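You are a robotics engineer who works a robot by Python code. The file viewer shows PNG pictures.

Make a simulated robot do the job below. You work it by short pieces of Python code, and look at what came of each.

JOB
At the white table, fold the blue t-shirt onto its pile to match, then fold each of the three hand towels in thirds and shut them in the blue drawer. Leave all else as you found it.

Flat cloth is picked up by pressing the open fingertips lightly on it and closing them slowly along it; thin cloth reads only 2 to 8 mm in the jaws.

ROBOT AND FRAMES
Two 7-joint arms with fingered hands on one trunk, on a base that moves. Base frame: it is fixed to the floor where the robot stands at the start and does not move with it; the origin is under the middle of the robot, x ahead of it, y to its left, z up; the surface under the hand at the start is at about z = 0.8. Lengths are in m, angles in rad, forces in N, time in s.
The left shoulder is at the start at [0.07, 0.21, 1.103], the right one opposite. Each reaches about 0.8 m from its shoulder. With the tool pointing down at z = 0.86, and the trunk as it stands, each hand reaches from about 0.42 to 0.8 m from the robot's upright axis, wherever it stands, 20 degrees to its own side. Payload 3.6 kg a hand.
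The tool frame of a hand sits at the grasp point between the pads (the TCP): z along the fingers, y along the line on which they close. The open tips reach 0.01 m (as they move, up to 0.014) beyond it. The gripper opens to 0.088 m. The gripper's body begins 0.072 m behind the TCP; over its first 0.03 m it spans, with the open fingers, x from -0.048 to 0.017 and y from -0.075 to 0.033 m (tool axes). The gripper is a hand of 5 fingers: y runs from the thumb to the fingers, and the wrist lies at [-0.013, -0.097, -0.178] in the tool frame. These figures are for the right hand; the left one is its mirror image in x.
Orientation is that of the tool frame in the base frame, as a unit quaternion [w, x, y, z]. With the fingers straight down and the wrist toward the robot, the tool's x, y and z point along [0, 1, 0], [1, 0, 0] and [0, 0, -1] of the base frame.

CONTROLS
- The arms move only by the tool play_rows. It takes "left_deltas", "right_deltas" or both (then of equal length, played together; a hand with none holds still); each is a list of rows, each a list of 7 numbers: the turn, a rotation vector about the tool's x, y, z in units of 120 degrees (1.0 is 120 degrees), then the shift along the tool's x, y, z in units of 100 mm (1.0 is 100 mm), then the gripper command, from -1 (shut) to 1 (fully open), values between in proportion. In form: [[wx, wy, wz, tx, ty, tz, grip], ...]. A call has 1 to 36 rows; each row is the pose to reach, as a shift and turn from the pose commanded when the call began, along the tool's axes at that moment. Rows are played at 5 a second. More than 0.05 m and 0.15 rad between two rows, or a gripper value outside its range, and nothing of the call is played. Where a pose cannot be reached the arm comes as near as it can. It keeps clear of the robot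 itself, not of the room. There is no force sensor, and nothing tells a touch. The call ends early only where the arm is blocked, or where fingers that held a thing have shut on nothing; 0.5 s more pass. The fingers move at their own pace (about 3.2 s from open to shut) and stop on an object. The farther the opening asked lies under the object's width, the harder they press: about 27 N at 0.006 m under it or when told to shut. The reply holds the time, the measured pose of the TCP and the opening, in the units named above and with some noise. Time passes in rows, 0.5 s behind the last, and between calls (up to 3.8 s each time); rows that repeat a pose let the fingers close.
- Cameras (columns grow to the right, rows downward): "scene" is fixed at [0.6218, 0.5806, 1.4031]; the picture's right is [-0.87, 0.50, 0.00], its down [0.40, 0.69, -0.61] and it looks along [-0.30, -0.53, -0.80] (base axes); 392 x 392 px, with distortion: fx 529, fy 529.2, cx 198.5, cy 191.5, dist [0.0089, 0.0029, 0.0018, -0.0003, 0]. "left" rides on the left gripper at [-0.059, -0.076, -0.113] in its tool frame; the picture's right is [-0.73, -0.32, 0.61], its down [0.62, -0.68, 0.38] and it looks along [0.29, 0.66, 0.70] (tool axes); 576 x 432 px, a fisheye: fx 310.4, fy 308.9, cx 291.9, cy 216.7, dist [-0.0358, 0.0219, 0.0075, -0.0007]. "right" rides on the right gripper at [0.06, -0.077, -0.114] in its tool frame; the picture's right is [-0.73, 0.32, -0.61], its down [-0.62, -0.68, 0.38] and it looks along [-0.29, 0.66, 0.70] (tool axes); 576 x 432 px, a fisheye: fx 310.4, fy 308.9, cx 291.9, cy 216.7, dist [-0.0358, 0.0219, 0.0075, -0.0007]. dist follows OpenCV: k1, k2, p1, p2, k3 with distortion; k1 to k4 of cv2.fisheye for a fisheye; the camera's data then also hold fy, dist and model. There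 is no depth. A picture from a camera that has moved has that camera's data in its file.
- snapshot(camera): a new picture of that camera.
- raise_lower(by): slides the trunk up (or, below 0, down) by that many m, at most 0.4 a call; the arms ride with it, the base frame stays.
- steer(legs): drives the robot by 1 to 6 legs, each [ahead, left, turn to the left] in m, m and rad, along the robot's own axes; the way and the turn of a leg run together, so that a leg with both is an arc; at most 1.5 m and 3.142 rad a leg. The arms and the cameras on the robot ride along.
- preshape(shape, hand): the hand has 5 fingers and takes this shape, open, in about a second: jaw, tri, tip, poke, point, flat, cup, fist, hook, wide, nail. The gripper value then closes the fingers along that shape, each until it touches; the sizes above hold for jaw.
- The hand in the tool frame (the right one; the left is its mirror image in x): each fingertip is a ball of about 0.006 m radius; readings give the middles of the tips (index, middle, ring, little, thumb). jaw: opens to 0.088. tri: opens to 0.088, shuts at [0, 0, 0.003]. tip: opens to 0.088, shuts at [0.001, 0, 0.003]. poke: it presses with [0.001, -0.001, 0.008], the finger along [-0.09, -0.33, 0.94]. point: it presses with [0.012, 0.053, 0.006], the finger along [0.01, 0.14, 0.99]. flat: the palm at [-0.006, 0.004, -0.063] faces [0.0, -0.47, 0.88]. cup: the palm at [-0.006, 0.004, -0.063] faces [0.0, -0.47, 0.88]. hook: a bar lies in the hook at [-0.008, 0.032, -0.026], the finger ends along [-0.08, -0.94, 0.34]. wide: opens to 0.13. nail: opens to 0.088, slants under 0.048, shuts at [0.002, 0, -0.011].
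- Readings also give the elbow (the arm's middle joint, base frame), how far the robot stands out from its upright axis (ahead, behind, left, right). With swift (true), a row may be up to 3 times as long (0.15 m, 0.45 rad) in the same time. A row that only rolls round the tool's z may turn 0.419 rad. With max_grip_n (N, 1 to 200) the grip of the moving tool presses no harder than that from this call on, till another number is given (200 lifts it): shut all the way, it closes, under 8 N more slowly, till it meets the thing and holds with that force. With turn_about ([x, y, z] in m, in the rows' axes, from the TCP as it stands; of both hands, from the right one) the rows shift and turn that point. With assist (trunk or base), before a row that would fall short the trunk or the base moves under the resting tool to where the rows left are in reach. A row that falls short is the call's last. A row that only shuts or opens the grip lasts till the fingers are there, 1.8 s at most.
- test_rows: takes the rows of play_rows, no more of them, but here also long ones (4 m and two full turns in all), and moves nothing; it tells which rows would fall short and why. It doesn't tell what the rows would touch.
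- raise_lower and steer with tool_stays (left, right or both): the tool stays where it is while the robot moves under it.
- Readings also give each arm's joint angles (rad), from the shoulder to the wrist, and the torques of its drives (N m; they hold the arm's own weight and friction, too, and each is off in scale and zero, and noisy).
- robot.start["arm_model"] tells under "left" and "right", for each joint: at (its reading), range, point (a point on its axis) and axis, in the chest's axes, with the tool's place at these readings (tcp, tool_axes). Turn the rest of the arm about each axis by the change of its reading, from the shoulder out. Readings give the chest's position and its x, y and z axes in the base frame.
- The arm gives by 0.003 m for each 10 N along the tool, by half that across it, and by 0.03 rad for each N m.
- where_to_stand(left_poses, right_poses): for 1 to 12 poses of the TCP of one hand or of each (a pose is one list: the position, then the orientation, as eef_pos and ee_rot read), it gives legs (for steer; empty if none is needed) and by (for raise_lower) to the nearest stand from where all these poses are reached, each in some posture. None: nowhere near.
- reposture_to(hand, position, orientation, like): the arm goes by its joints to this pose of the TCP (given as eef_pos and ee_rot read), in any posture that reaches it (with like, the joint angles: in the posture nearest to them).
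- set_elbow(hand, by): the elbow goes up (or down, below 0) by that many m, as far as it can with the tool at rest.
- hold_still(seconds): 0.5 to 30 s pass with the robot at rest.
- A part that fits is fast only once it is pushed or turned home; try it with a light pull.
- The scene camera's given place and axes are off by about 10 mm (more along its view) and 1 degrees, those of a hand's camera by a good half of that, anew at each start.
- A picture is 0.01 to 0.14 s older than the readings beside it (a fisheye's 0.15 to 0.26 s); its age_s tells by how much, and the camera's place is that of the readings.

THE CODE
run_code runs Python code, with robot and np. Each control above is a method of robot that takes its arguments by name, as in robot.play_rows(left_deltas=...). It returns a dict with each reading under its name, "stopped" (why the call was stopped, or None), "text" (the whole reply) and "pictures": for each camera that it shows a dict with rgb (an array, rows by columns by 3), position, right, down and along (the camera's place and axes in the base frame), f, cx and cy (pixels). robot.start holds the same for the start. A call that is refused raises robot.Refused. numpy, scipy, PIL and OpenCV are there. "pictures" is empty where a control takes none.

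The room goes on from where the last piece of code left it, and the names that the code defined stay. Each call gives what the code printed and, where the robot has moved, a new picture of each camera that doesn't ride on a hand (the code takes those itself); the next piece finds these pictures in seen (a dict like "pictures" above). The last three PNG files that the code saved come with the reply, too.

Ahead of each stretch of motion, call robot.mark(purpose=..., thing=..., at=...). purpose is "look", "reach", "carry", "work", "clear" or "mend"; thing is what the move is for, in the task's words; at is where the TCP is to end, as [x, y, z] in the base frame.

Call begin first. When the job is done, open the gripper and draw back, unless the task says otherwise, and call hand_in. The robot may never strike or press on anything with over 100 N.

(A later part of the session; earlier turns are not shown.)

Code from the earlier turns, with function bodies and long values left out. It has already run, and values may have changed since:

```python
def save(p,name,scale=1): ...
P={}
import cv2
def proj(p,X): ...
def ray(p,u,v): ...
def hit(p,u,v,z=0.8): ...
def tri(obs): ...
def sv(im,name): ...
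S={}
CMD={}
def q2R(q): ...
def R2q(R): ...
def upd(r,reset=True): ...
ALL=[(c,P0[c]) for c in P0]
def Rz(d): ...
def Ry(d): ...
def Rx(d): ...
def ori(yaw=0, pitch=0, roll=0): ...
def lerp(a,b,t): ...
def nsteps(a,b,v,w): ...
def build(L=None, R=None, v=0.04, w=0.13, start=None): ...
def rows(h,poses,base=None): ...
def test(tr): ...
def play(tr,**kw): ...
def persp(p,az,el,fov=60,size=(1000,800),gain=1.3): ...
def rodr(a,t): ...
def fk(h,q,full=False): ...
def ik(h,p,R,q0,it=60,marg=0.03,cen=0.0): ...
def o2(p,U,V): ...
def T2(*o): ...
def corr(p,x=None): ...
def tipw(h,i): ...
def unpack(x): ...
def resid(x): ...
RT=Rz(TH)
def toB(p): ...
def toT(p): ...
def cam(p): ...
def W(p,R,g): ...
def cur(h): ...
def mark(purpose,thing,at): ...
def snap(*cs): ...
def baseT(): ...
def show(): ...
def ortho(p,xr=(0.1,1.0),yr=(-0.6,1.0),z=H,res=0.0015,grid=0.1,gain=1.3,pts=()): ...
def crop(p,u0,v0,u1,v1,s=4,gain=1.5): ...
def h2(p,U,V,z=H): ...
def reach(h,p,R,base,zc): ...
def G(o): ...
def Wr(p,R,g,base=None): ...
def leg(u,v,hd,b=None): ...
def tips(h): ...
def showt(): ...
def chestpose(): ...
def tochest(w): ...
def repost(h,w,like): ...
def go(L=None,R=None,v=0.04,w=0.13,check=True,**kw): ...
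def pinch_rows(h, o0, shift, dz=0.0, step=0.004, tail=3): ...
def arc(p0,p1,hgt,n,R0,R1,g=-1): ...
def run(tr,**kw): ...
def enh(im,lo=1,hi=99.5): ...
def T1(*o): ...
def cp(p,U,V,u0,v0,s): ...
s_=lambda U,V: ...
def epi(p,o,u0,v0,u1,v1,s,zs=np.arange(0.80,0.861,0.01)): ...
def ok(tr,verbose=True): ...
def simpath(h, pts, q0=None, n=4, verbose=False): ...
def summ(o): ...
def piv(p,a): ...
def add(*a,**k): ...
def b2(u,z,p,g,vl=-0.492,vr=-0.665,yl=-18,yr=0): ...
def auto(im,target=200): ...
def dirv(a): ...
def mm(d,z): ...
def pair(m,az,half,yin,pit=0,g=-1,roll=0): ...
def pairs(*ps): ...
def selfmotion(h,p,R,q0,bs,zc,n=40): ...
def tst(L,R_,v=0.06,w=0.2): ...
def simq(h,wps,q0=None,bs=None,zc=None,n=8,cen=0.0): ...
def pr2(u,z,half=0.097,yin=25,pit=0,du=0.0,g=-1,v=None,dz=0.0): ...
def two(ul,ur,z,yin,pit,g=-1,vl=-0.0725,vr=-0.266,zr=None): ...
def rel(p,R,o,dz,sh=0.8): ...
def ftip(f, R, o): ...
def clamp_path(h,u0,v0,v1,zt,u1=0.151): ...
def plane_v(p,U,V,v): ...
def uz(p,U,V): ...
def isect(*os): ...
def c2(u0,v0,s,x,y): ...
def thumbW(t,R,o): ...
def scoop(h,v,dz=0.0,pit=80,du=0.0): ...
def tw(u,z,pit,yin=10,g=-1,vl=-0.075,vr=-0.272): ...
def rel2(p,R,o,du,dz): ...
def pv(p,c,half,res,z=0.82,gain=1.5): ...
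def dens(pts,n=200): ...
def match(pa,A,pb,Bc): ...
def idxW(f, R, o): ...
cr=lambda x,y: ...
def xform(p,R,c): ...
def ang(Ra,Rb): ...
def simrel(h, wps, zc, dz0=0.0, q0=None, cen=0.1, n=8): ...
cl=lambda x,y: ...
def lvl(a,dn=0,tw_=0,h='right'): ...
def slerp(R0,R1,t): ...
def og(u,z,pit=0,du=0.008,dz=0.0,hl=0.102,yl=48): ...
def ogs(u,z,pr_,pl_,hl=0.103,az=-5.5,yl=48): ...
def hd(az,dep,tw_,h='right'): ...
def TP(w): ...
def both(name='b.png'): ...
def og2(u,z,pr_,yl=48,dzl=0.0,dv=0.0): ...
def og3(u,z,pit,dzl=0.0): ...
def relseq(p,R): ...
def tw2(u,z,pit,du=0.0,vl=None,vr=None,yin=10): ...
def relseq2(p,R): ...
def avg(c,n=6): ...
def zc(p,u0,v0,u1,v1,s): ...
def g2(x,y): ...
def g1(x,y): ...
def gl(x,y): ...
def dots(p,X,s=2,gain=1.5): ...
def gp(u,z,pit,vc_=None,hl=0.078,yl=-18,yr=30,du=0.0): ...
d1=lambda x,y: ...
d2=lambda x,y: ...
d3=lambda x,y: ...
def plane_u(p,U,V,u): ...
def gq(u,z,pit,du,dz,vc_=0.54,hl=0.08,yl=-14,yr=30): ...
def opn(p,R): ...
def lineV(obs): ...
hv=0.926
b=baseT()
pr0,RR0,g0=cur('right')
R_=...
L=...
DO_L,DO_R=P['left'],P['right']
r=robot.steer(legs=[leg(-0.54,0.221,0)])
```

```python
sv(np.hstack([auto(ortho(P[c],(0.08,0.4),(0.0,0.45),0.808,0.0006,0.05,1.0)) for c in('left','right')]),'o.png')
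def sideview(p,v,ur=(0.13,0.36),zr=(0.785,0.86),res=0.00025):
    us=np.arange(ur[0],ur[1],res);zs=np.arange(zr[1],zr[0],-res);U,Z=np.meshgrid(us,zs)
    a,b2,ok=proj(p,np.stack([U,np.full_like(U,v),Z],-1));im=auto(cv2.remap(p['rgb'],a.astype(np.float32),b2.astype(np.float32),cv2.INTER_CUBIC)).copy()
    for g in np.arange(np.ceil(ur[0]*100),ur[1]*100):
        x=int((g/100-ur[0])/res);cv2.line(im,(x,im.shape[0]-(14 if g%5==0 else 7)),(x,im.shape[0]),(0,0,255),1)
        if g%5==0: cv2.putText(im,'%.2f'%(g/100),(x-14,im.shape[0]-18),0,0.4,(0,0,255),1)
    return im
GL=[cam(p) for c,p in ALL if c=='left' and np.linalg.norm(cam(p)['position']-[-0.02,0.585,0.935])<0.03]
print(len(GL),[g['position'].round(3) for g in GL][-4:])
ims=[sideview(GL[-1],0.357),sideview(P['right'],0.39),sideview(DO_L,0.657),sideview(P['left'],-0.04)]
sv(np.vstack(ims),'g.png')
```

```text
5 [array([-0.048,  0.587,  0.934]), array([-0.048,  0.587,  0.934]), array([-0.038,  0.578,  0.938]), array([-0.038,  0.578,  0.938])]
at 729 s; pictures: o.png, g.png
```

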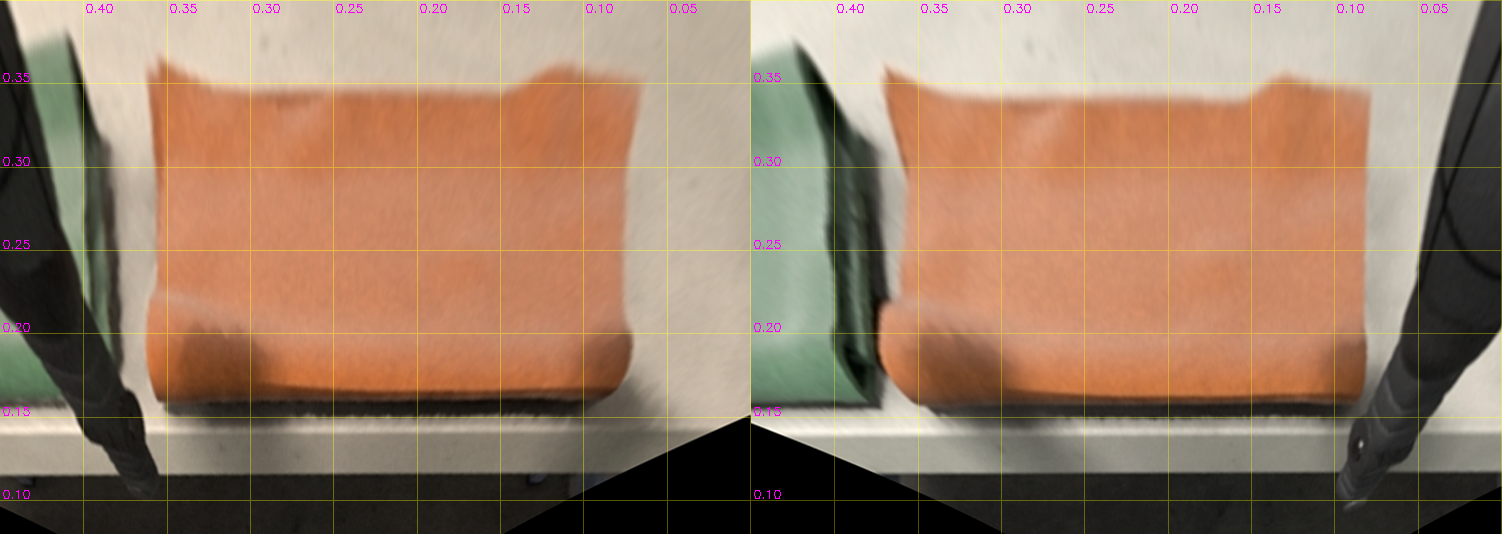

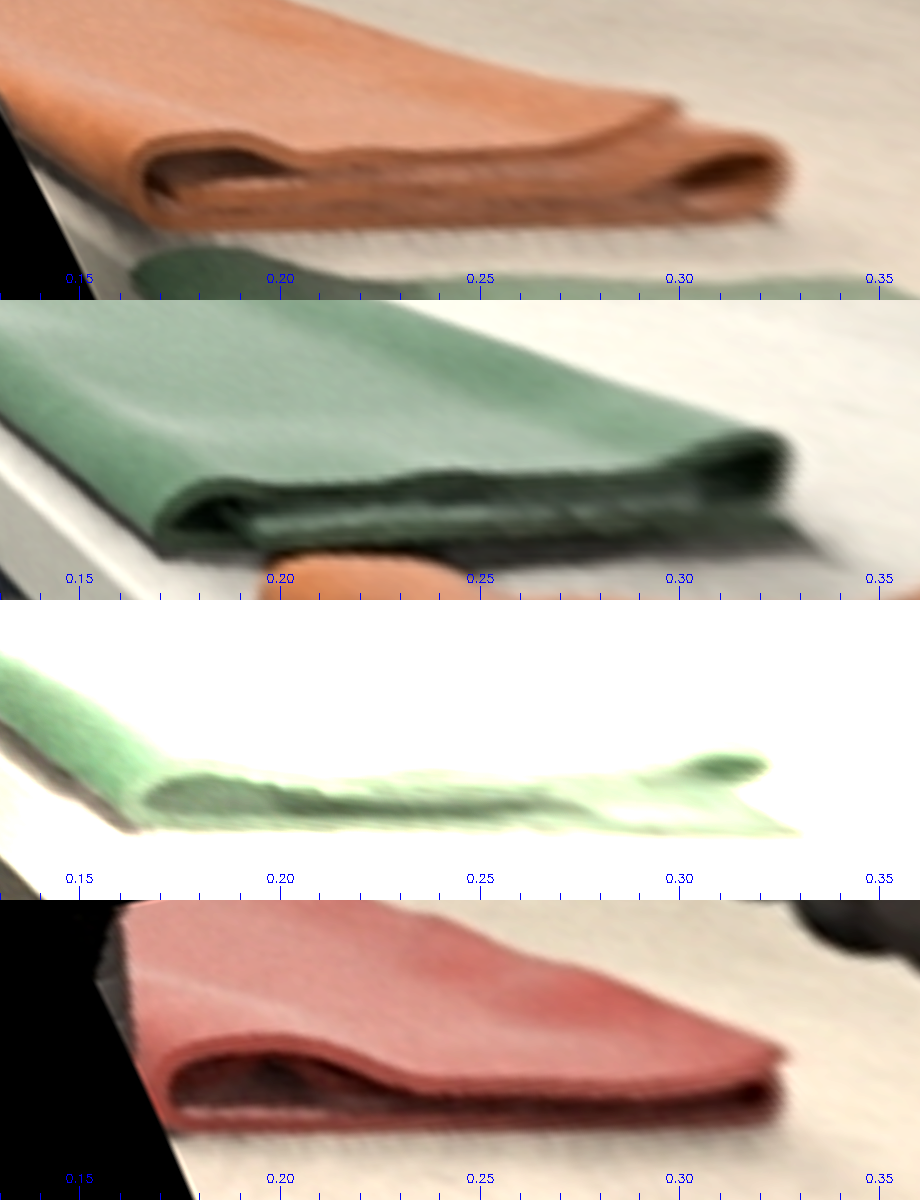

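```python
def clamp2(h,u0,v0,v1,zt,u1=0.151):
    sg=1 if h=='left' else -1
    return [ftip([u0-0.006,v0,zt+0.032],ori(-10*sg,27),0.086),ftip([u0,v0,zt],ori(-10*sg,27),0.086),ftip([(u0+u1)/2,(v0+v1)/2,zt],ori(-10*sg,48.5),0.076),ftip([u1,v1,zt],ori(-10*sg,70),0.066)]
vl_,vr_=0.319,0.114;zt=0.8125
CL_=clamp2('left',0.211,vl_,vl_,zt);CR_=clamp2('right',0.211,vr_,vr_,zt)
print(tst(CL_+scoop('left',vl_,0.004,du=0.003),CR_+scoop('right',vr_,0.004,du=0.003)))
go(CL_[:2],CR_[:2],v=[0.025,0.01],max_grip_n=22)
print(tips('left').round(4),tips('right').round(4))
go(CL_[2:],CR_[2:],v=0.01,w=0.09)
snap('left','right','scene');snap('left','right','scene');both()
print(tips('left').round(4),tips('right').round(4))
sv(cv2.resize(P['scene']['rgb'][0:280,180:],None,fx=4,fy=4,interpolation=cv2.INTER_CUBIC),'s.png')
```

```text
(22, 'every row is in reach')
[[0.209  0.3143 0.8155]
 [0.2125 0.3282 0.815 ]
 [0.2141 0.342  0.8176]
 [0.2066 0.356  0.8295]
 [0.1238 0.334  0.7717]] [[0.2086 0.1189 0.8148]
 [0.2131 0.1047 0.8149]
 [0.2141 0.0902 0.8156]
 [0.207  0.0761 0.8297]
 [0.1229 0.097  0.7708]]
[[0.1505 0.3139 0.8144]
 [0.1532 0.3279 0.8153]
 [0.1525 0.3422 0.8154]
 [0.1432 0.3559 0.8196]
 [0.1248 0.3232 0.7393]] [[0.1498 0.1179 0.8145]
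 [0.153  0.1032 0.8138]
 [0.1529 0.0898 0.8148]
 [0.1432 0.0762 0.8164]
 [0.1246 0.1085 0.7394]]
at 734 s; pictures: scene, b.png, s.png
```

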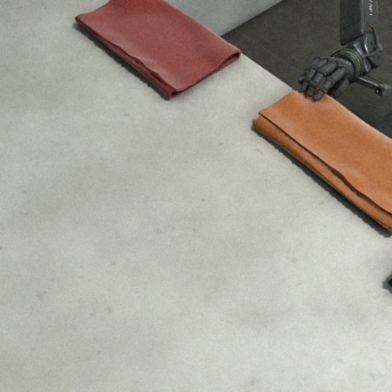

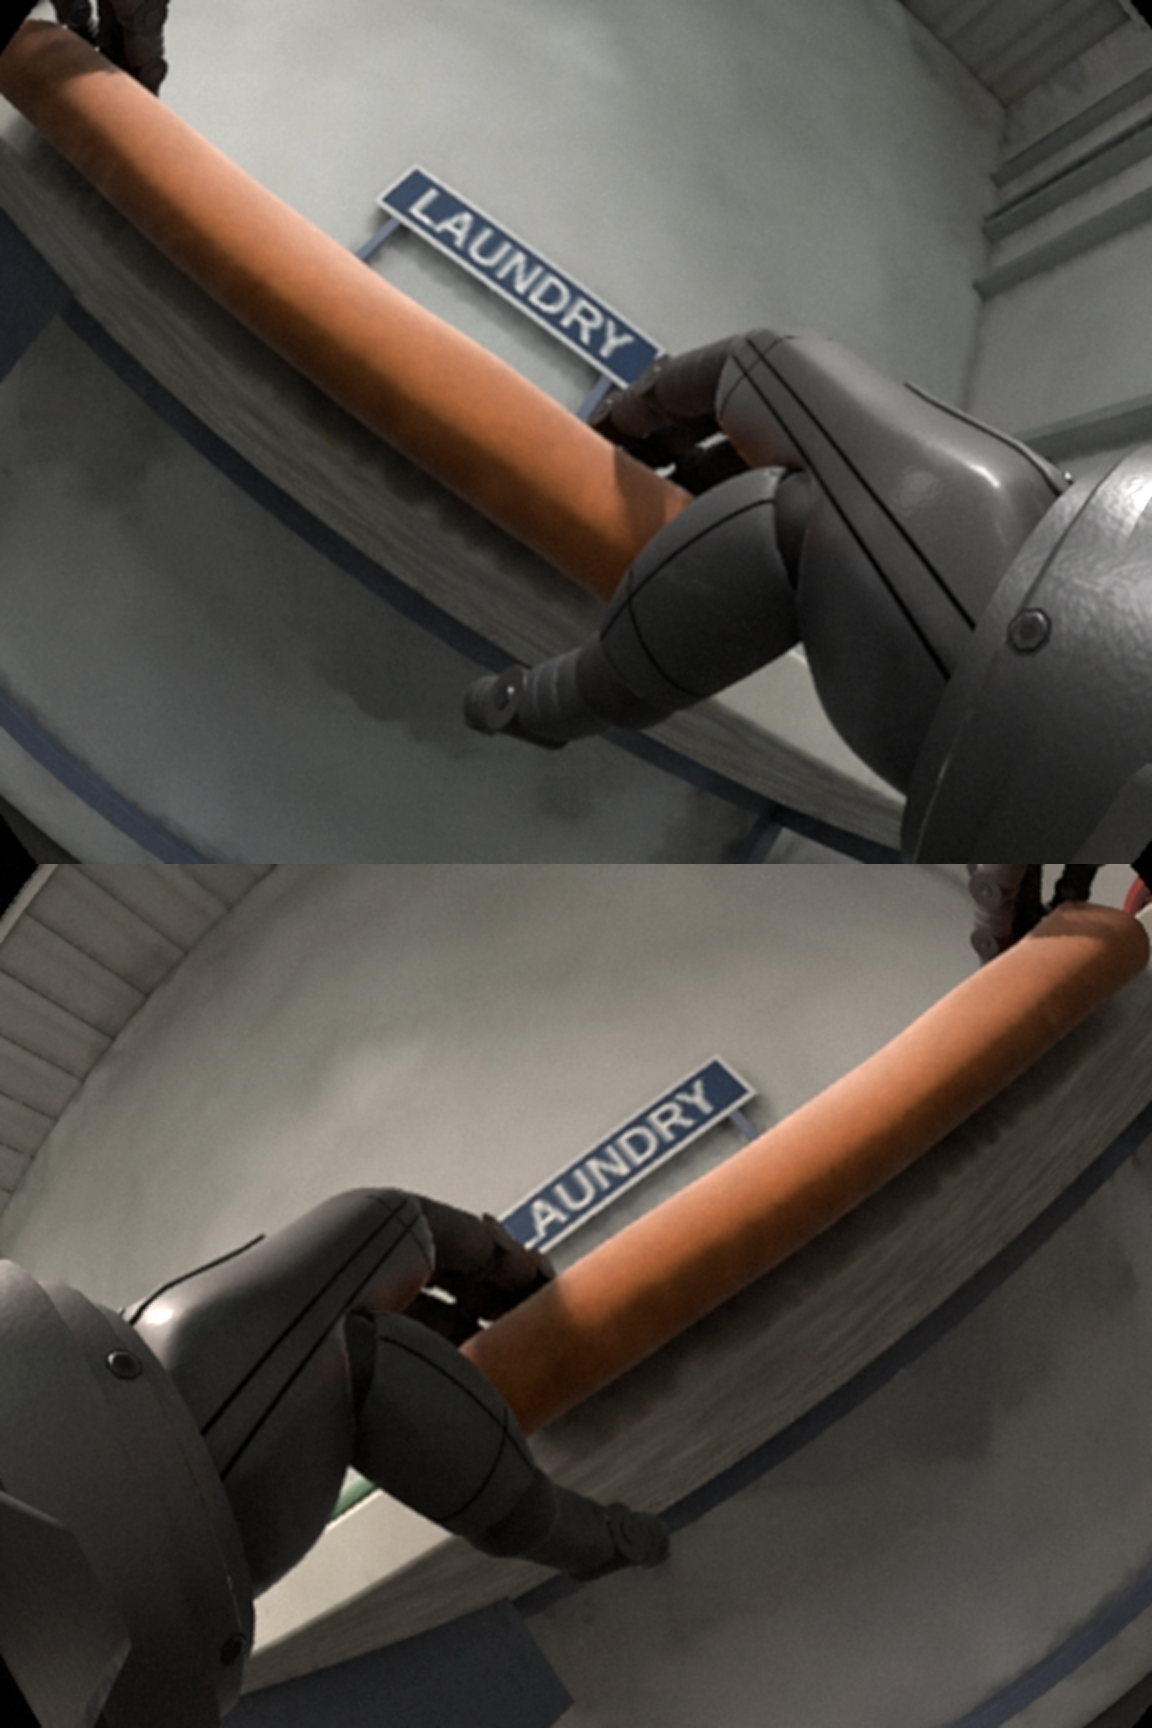

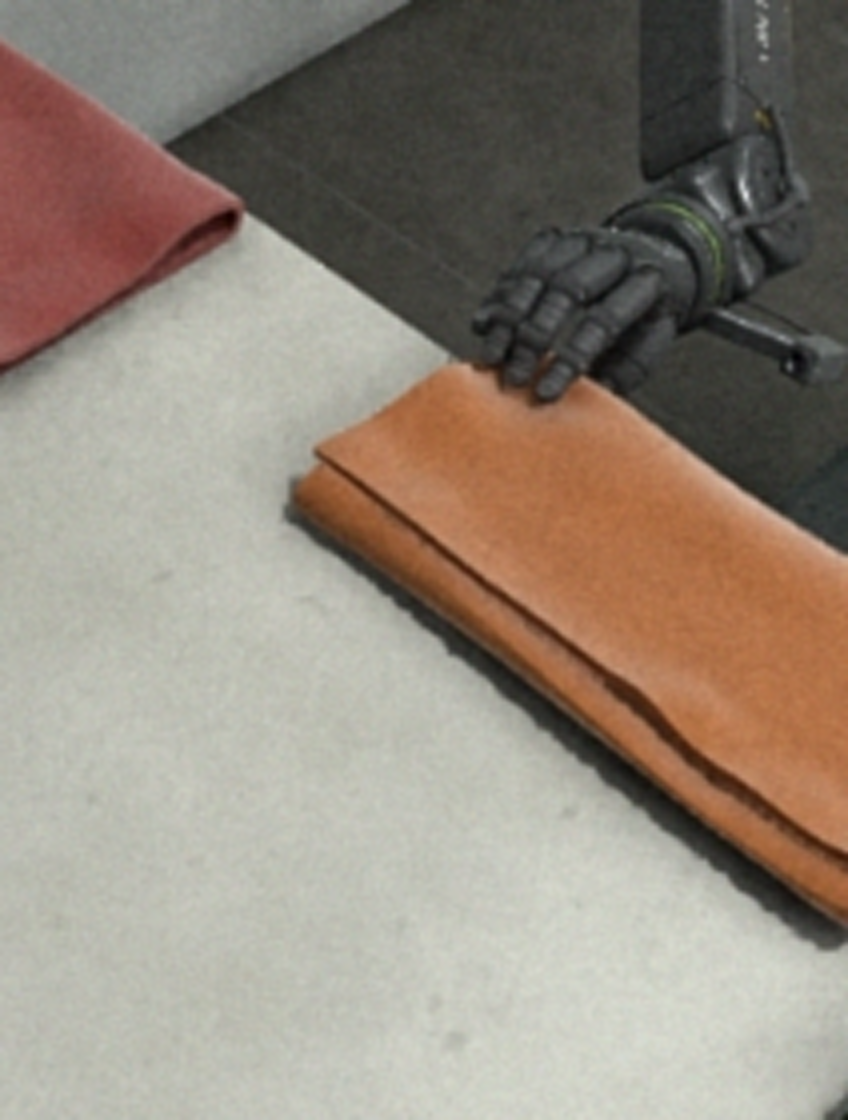

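```python
for nm,a_,z in[('crease before',(229.5,140),0.81),('crease now',(253.3,123),0.81),('flap before',(233.5,131.5),0.821),('flap now',(259,112.5),0.821)]: print(nm,hit(P['scene'],*a_,z).round(3))
run({'left':scoop('left',vl_,0.004,du=0.003),'right':scoop('right',vr_,0.004,du=0.003)})
snap('left','right','scene');snap('left','right','scene');both()
print(S['left_opening'],S['right_opening'],tips('left').round(4),tips('right').round(4))
sv(cv2.resize(P['scene']['rgb'][0:280,180:],None,fx=4,fy=4,interpolation=cv2.INTER_CUBIC),'s.png')
```

```text
crease before [0.321 0.087 0.81 ]
crease now [0.269 0.087 0.81 ]
flap before [0.312 0.086 0.821]
flap now [0.255 0.084 0.821]
0.0084 0.0087 [[0.1381 0.3134 0.8204]
 [0.1399 0.3264 0.8184]
 [0.1404 0.3414 0.8167]
 [0.1319 0.3556 0.8192]
 [0.1328 0.3174 0.8053]] [[0.14   0.1145 0.8213]
 [0.14   0.1053 0.8197]
 [0.1404 0.0913 0.8157]
 [0.1321 0.0759 0.8199]
 [0.133  0.1118 0.8033]]
at 737 s; pictures: scene, b.png, s.png
```

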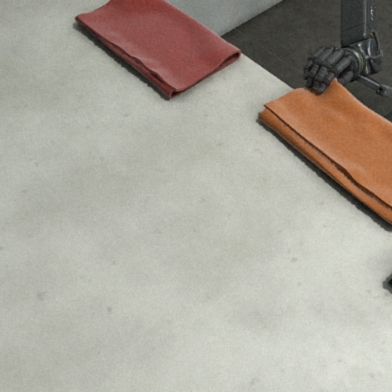

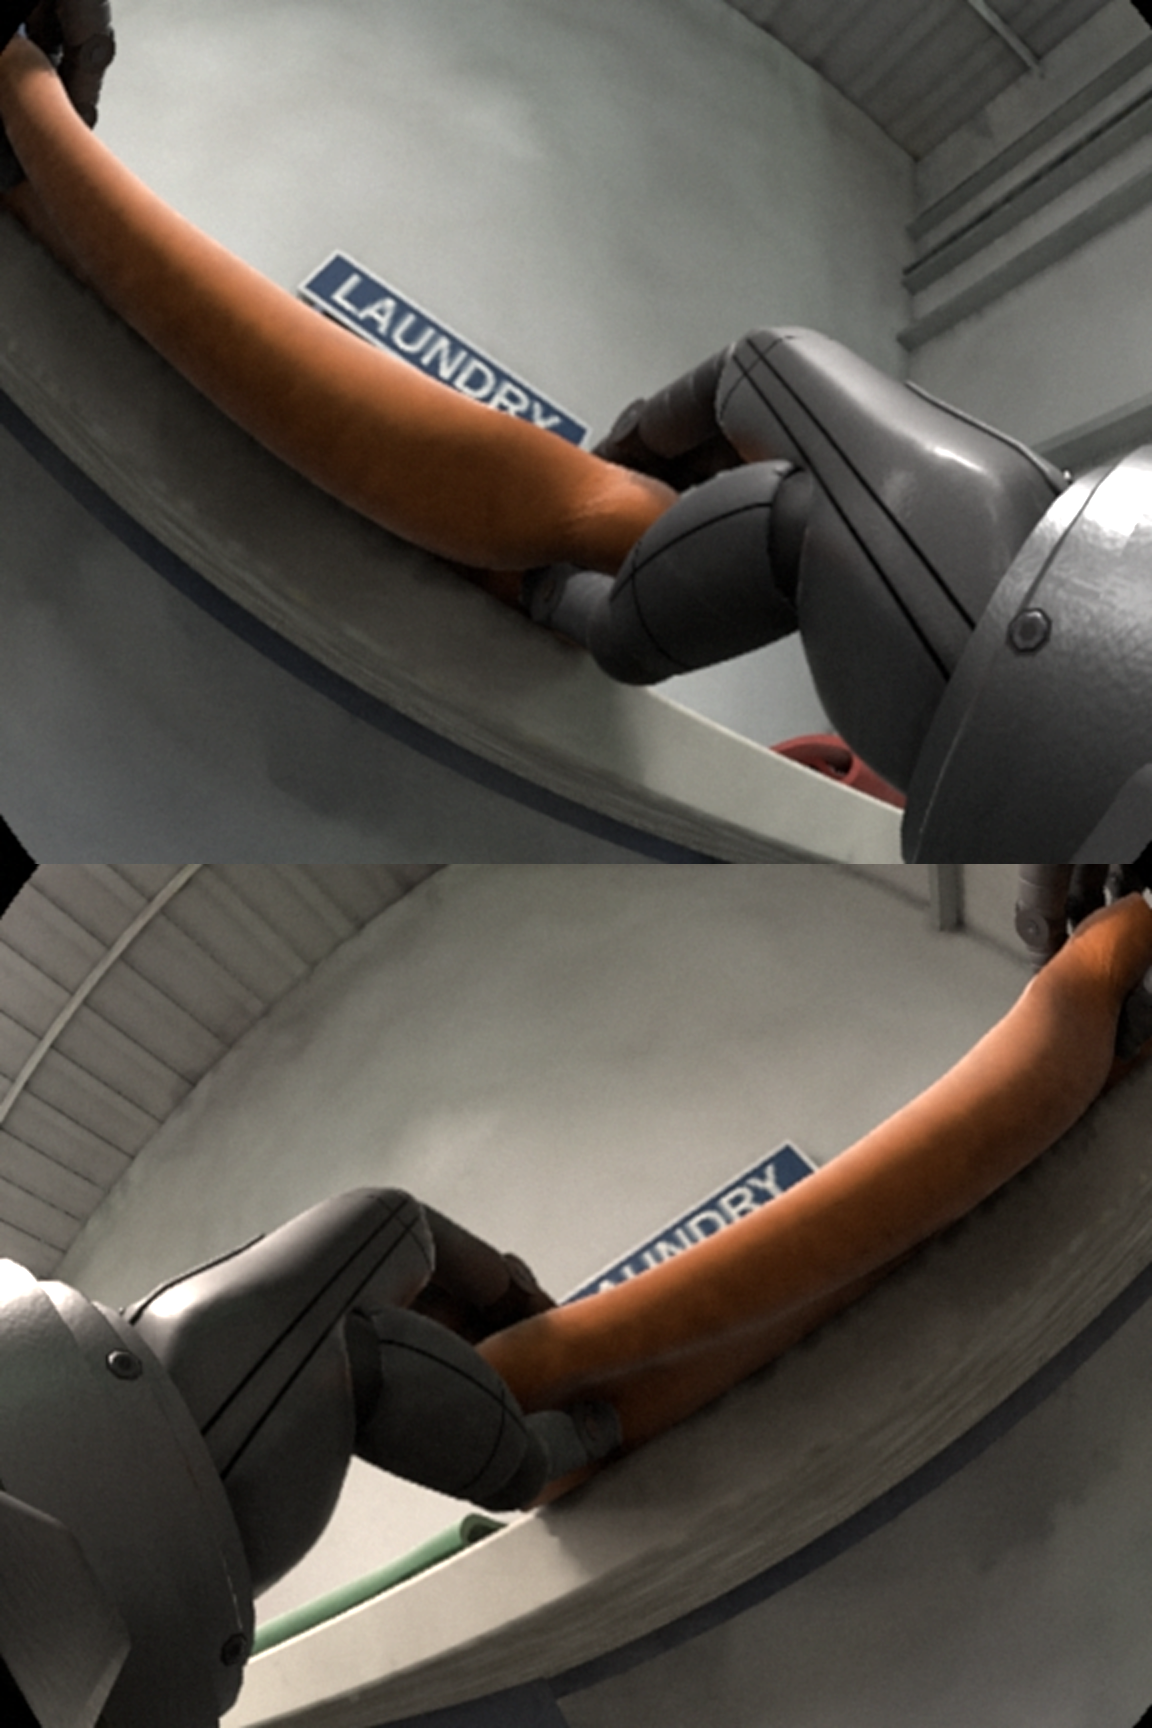

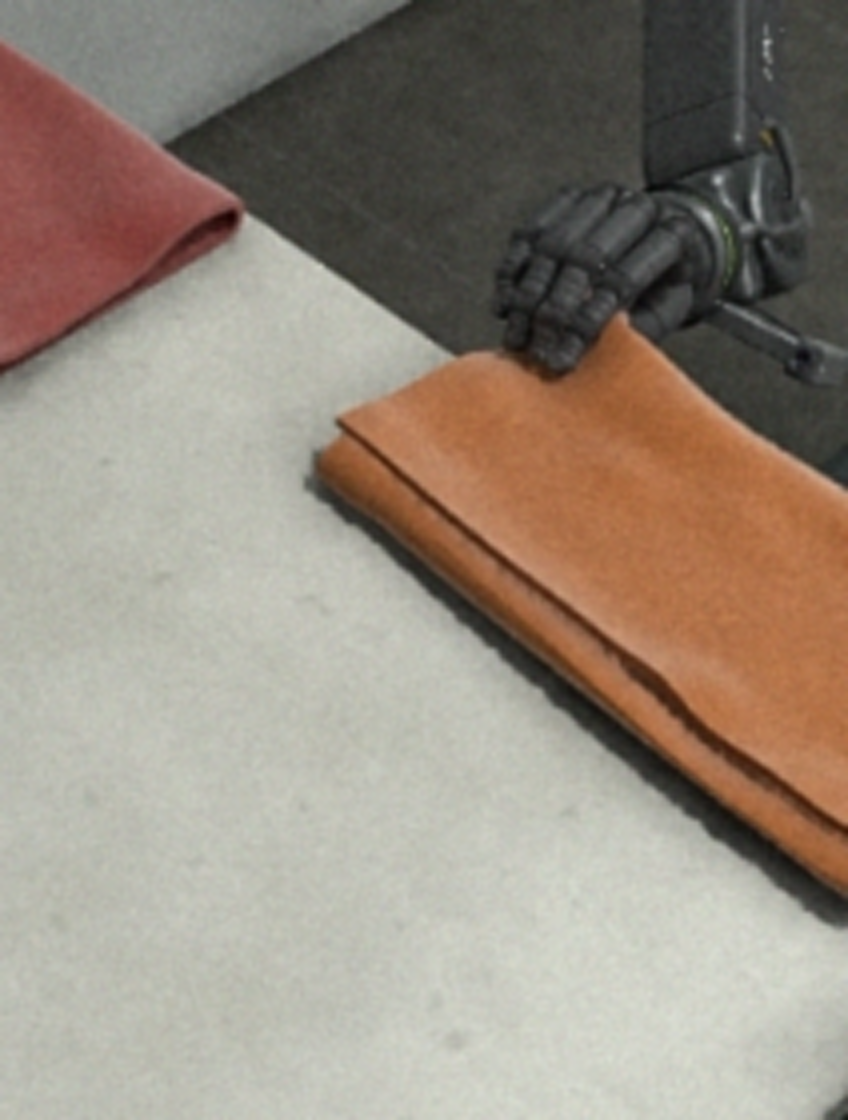

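```python
mark('carry','orange hand towel',[0.02,1.04,0.645])
ps=[tw2(0.138,0.84,68),tw2(0.145,0.89,48),tw2(0.15,0.94,28),tw2(0.11,0.95,18),tw2(0.03,0.93,10)]
ps2=[tw2(-0.09,0.80,-5),tw2(-0.095,0.755,-8),tw2(-0.04,0.695,-15),tw2(0.02,0.645,-20)]
print(tst(*pairs(*(ps+ps2))))
go(*pairs(*ps),v=0.02,w=0.11)
snap('left','right','scene');snap('left','right','scene');both()
print(S['left_opening'],S['right_opening'])
sv(cv2.resize(P['scene']['rgb'][0:280,180:],None,fx=4,fy=4,interpolation=cv2.INTER_CUBIC),'s.png')
```

```text
(17, 'every row is in reach')
0.0017 0.0014
at 742 s; pictures: scene, b.png, s.png
```

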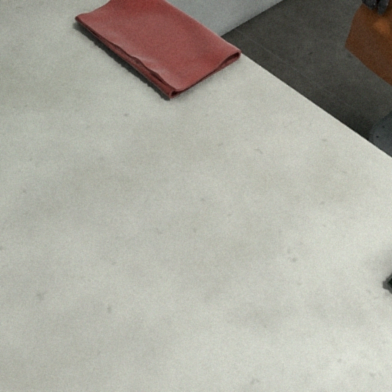

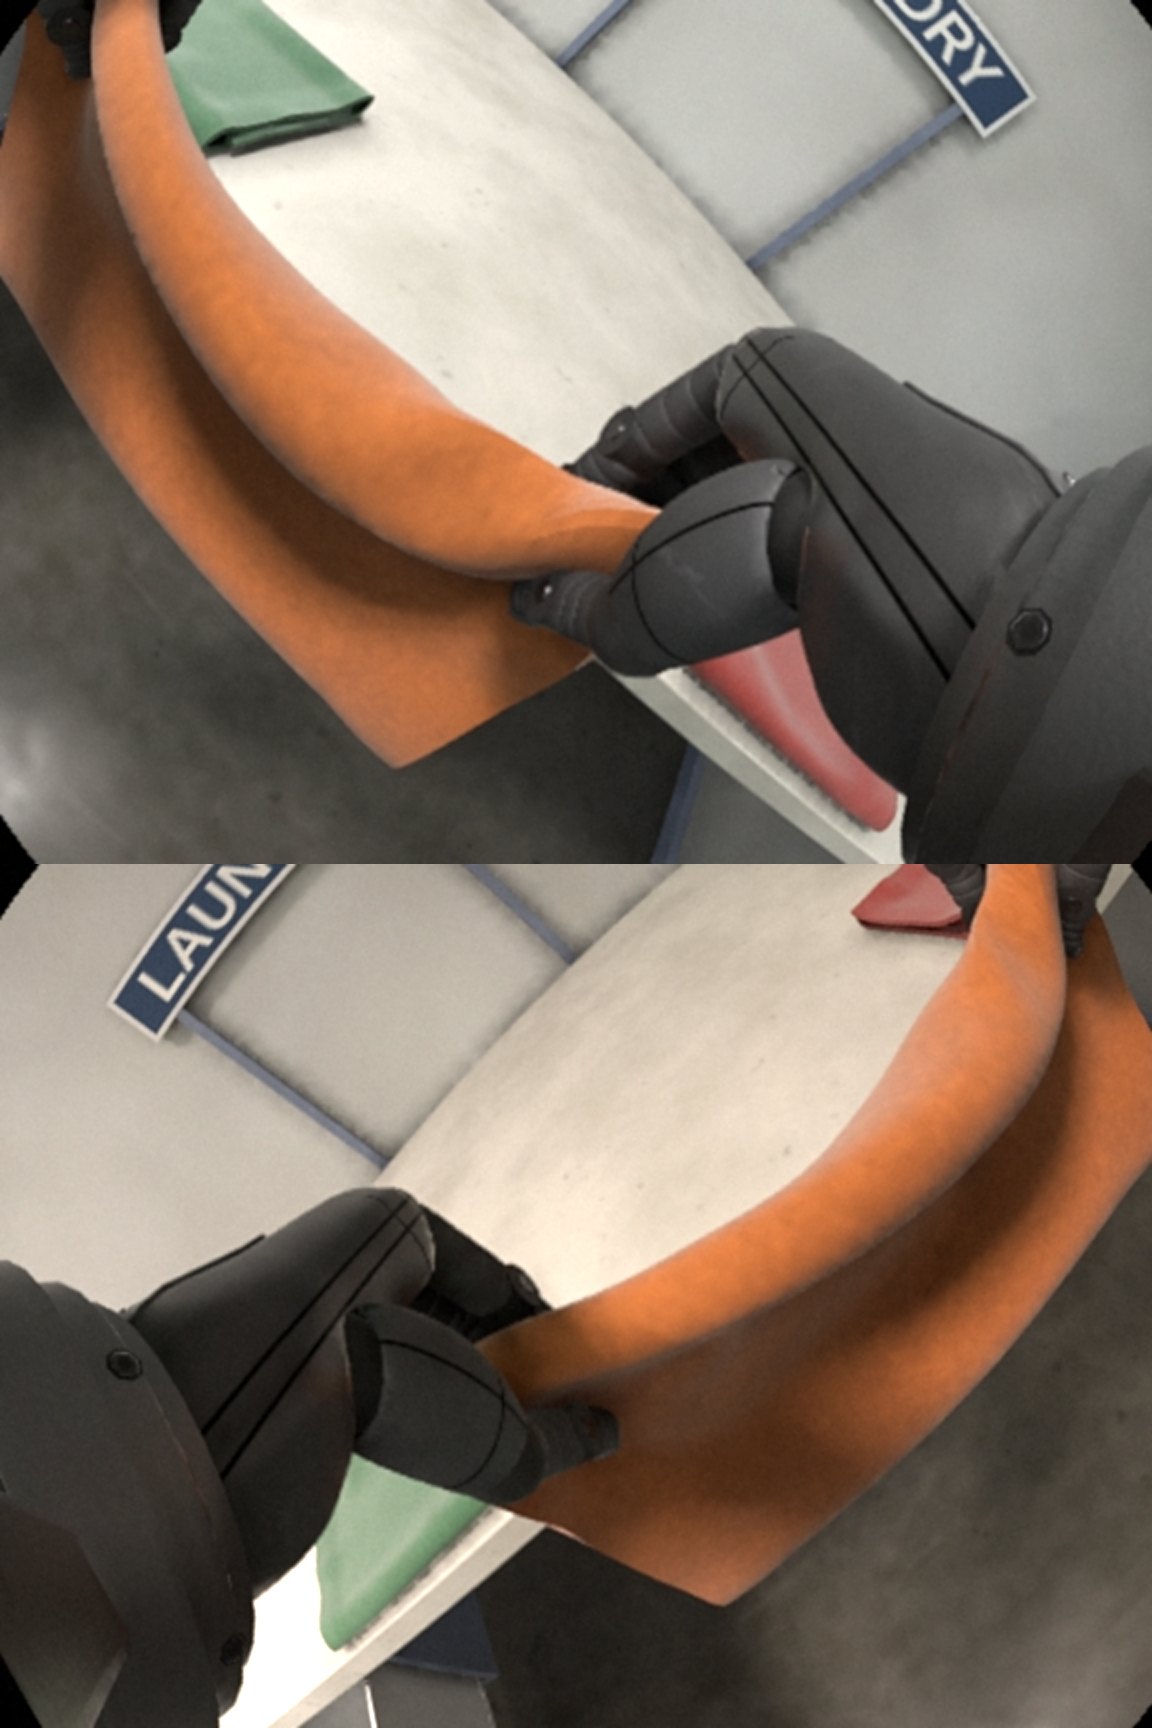

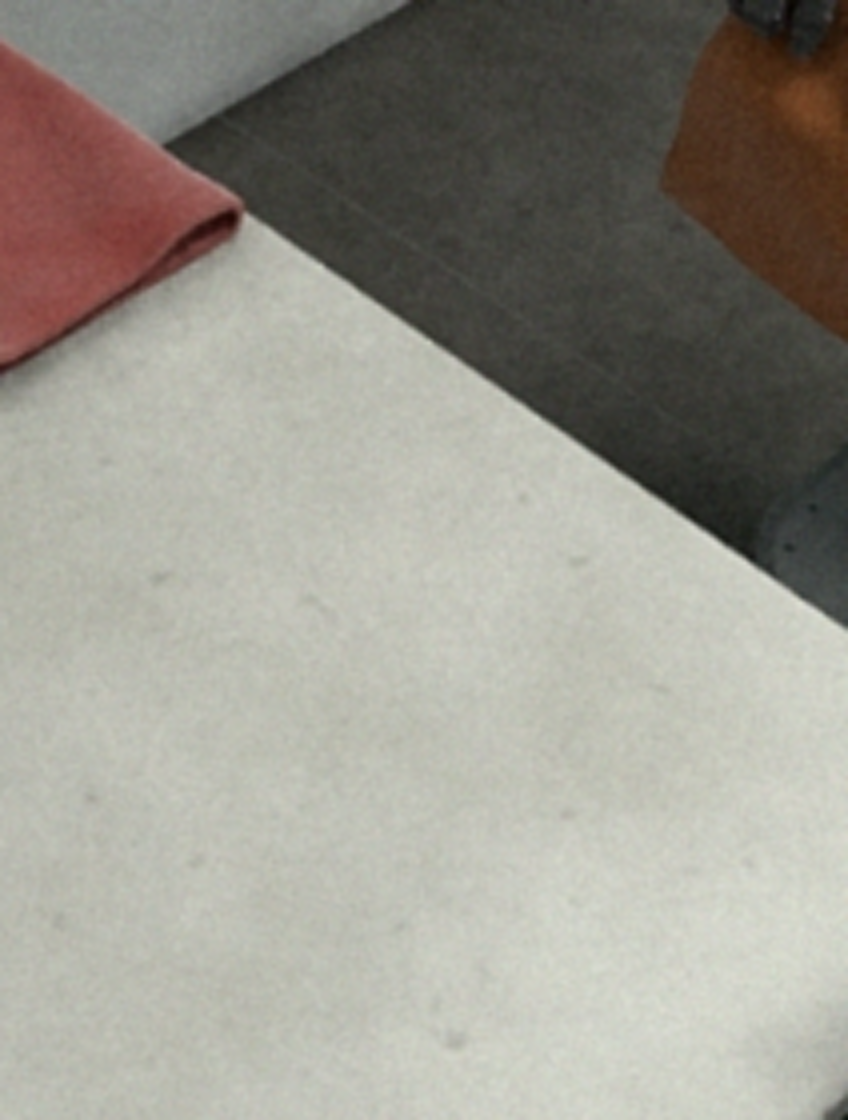

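```python
print(DO_R['position'],DO_L['position'])
for z in(0.74,0.745,0.75):
    print(z,'R inner/outer',h2(DO_R,150,722,z).round(3),h2(DO_R,160,745,z).round(3),'L inner/outer',h2(DO_L,1100,1345-864,z).round(3),h2(DO_L,1100,1333-864,z).round(3))
for v in(0.71,0.715): print(v,plane_v(DO_L,1100,1470-864,v),plane_v(DO_L,1000,1398-864,v),plane_v(DO_L,1100,1345-864,v))
sv(np.hstack([cv2.resize(DO_L['rgb'][180:360,420:576],None,fx=5,fy=5,interpolation=cv2.INTER_CUBIC),cv2.resize(DO_R['rgb'][252:432,0:180],None,fx=5,fy=5,interpolation=cv2.INTER_CUBIC)]),'o.png')
r=robot.steer(legs=[leg(-0.54,0.937,0)]);upd(r,True)
print(baseT(),S['chest position'],cur('left')[0],cur('right')[0],S['left_opening'],S['right_opening'])
snap('left','right');snap('left','right');both()
```

```text
[-0.0297041   0.68809273  0.96161404] [-0.03938195  0.8124247   0.95859938]
0.74 R inner/outer [0.067 0.702 0.74 ] [0.063 0.694 0.74 ] L inner/outer [0.104 0.699 0.74 ] [0.108 0.694 0.74 ]
0.745 R inner/outer [0.065 0.702 0.745] [0.061 0.694 0.745] L inner/outer [0.101 0.701 0.745] [0.104 0.696 0.745]
0.75 R inner/outer [0.063 0.702 0.75 ] [0.059 0.694 0.75 ] L inner/outer [0.097 0.704 0.75 ] [0.101 0.699 0.75 ]
0.71 [0.1166 0.71   0.6344] [0.2096 0.71   0.6321] [0.0898 0.71   0.7615]
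0.715 [0.109  0.715  0.6503] [0.1975 0.715  0.6481] [0.0835 0.715  0.7711]
(np.float64(-0.5392406046554392), np.float64(0.9401401918282382), np.float64(-0.1689567588442884)) [-0.7178, 0.8128, 1.0427] [0.03269223 1.03621244 0.9297    ] [0.031294   0.83147167 0.93      ] 0.0017 0.0014
at 746 s; pictures: scene, o.png, b.png
```

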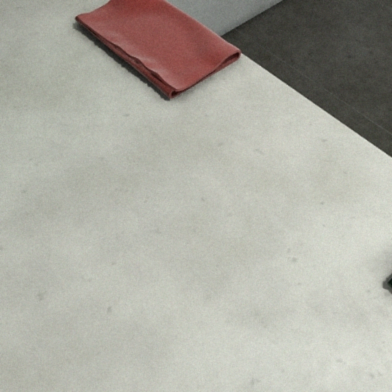

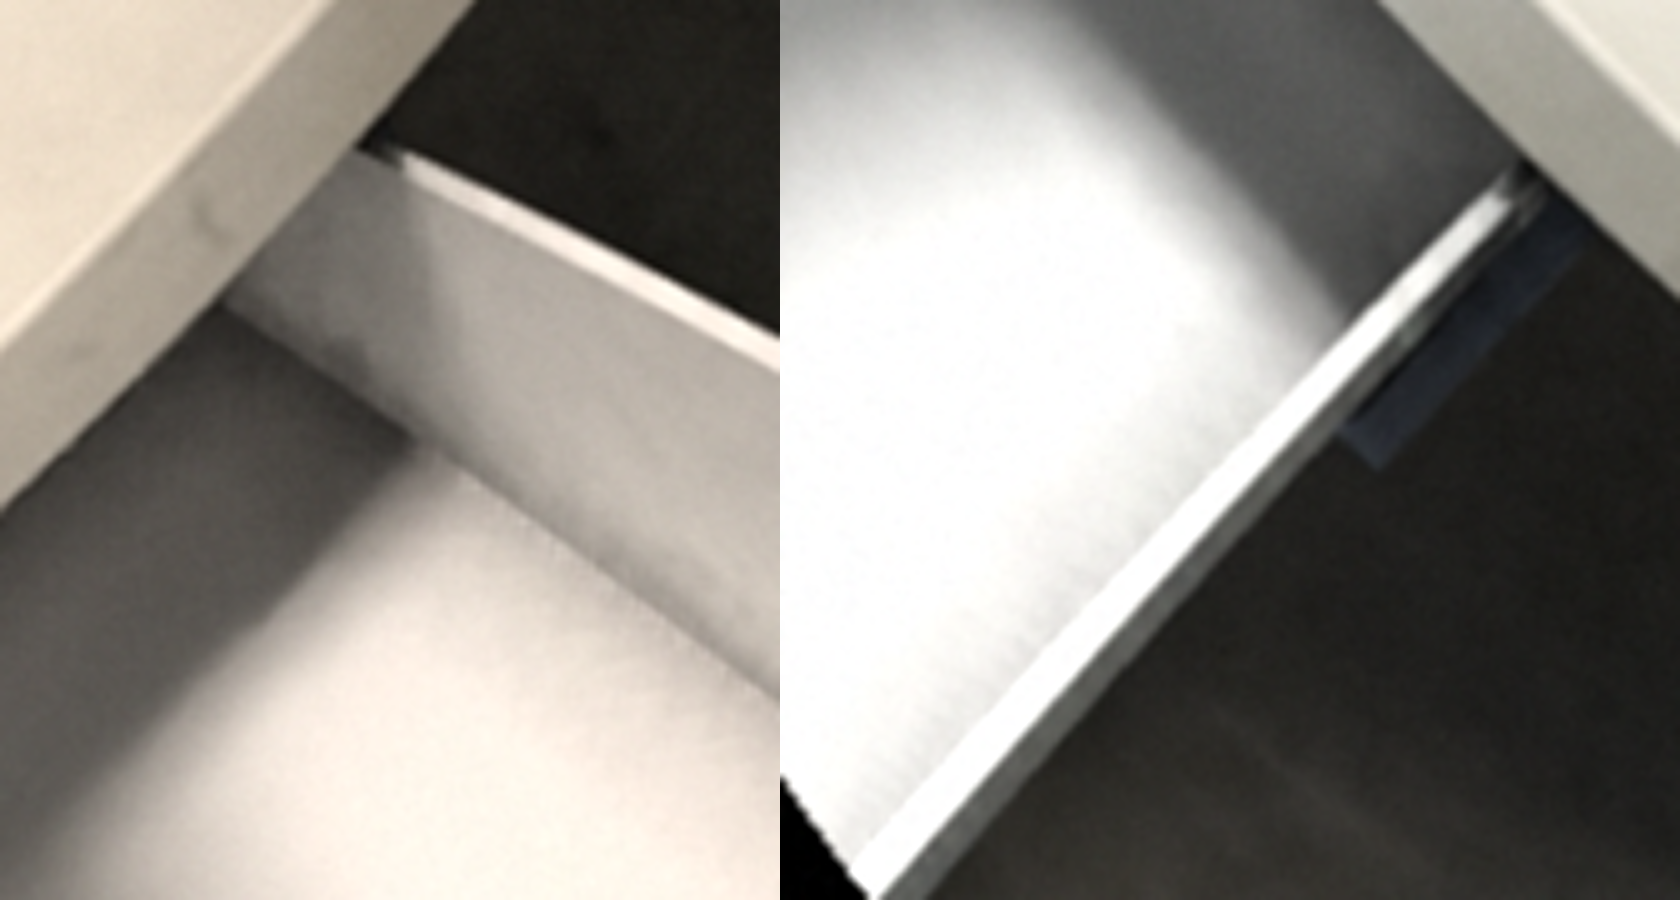

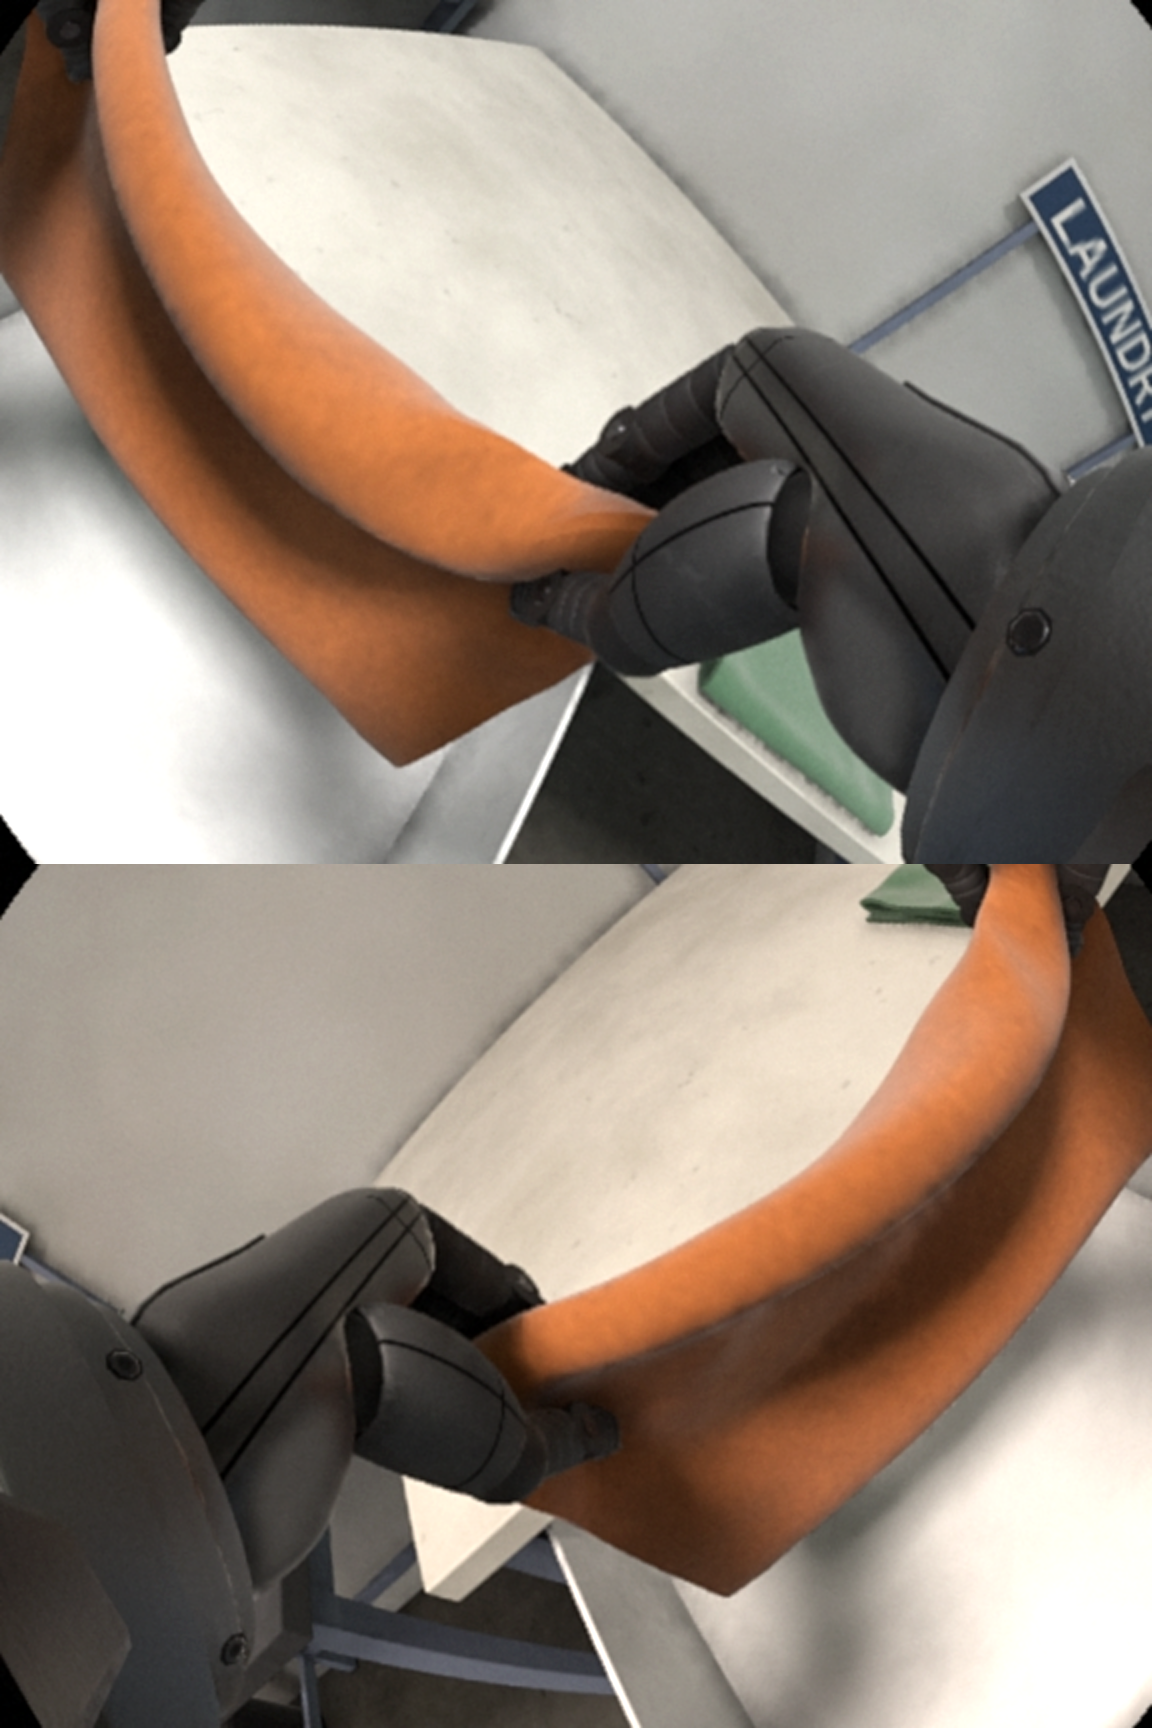

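```python
pR,pL=P['right'],P['left'];print(pR['position'],pL['position'])
print(plane_v(DO_L,1100,1470-864,0.702),plane_v(pR,420,803,0.702),plane_v(pR,390,855,0.702),h2(pR,530,790,0.747).round(3))
print(h2(pL,600,1645-864,0.747).round(3),plane_v(pL,735,1700-864,1.176))
print('corners',plane_v(pR,398,767,0.798),plane_v(pL,728,1595-864,1.07))
# hand points (right hand; mirrored for left) for clearance
HP=np.array([[-0.048,-0.075,-0.072],[0.017,-0.075,-0.072],[-0.048,-0.075,-0.105],[0.017,-0.075,-0.105],[0.06,-0.092,-0.10],[0.06,-0.092,-0.128],[0.075,-0.092,-0.10],[-0.013,-0.145,-0.16],[-0.013,-0.145,-0.2],[-0.013,-0.125,-0.135],[0.02,0.06,-0.05],[-0.048,0.06,-0.05],[0.02,0.062,-0.02],[-0.048,0.033,-0.10],[0.02,0.033,-0.10],[0,-0.057,-0.04]])
def clr(h,wps,n=4,uf=-0.167):
    prev=CMD[h];out=[]
    for w in wps:
        m1=m2=1
        for j in range(n):
            x=lerp(prev,w,(j+1)/n);Q=toT(x[0])+((RT.T@x[1])@(HP*[-1 if h=='left' else 1,1,1]).T).T
            d1=np.hypot(np.maximum(np.maximum(Q[:,0]-uf,uf-0.014-Q[:,0]),0),np.maximum(Q[:,2]-0.759,0)).min()
            d2=np.hypot(np.maximum(0.15-Q[:,0],0),np.maximum(np.maximum(Q[:,2]-0.80,0.771-Q[:,2]),0)).min()
            m1=min(m1,d1);m2=min(m2,d2)
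        out.append((round(float(m1),3),round(float(m2),3)));prev=w
    return out
vl_,vr_=1.0425,0.8355
zf=0.61
ps=[tw2(0.07,0.85,18),tw2(0.088,0.76,22),tw2(0.088,zf+0.128,22),tw2(0.062,zf+0.11,22),tw2(0.022,zf+0.078,15),tw2(-0.006,zf+0.046,9),tw2(-0.016,zf+0.026,6)]
print(clr('right',pairs(*ps)[1]),tst(*pairs(*ps)))
pe,Re=toT(ps[-1][1][0]),RT.T@ps[-1][1][1]
print(clr('right',[ps[-1][1]]+relseq(pe,Re)))
```

```text
[-0.071566    0.87107207  1.03320144] [-0.08017981  0.98607925  1.0338589 ]
[0.1288 0.702  0.6091] [0.0615 0.702  0.6206] [0.0144 0.702  0.622 ] [0.065 0.701 0.747]
[0.076 1.176 0.747] [0.0366 1.176  0.6195]
corners [0.0041 0.798  0.8191] [0.0247 1.07   0.8058]
[(0.191, 0.094), (0.116, 0.016), (0.098, 0.016), (0.068, 0.023), (0.047, 0.051), (0.023, 0.086), (0.017, 0.117)] (9, 'every row is in reach')
[(0.017, 0.089), (0.014, 0.131), (0.01, 0.134), (0.007, 0.136), (0.004, 0.138), (0.006, 0.143), (0.0, 0.152), (0.0, 0.165), (0.0, 0.18)]
at 746 s; pictures: scene
```

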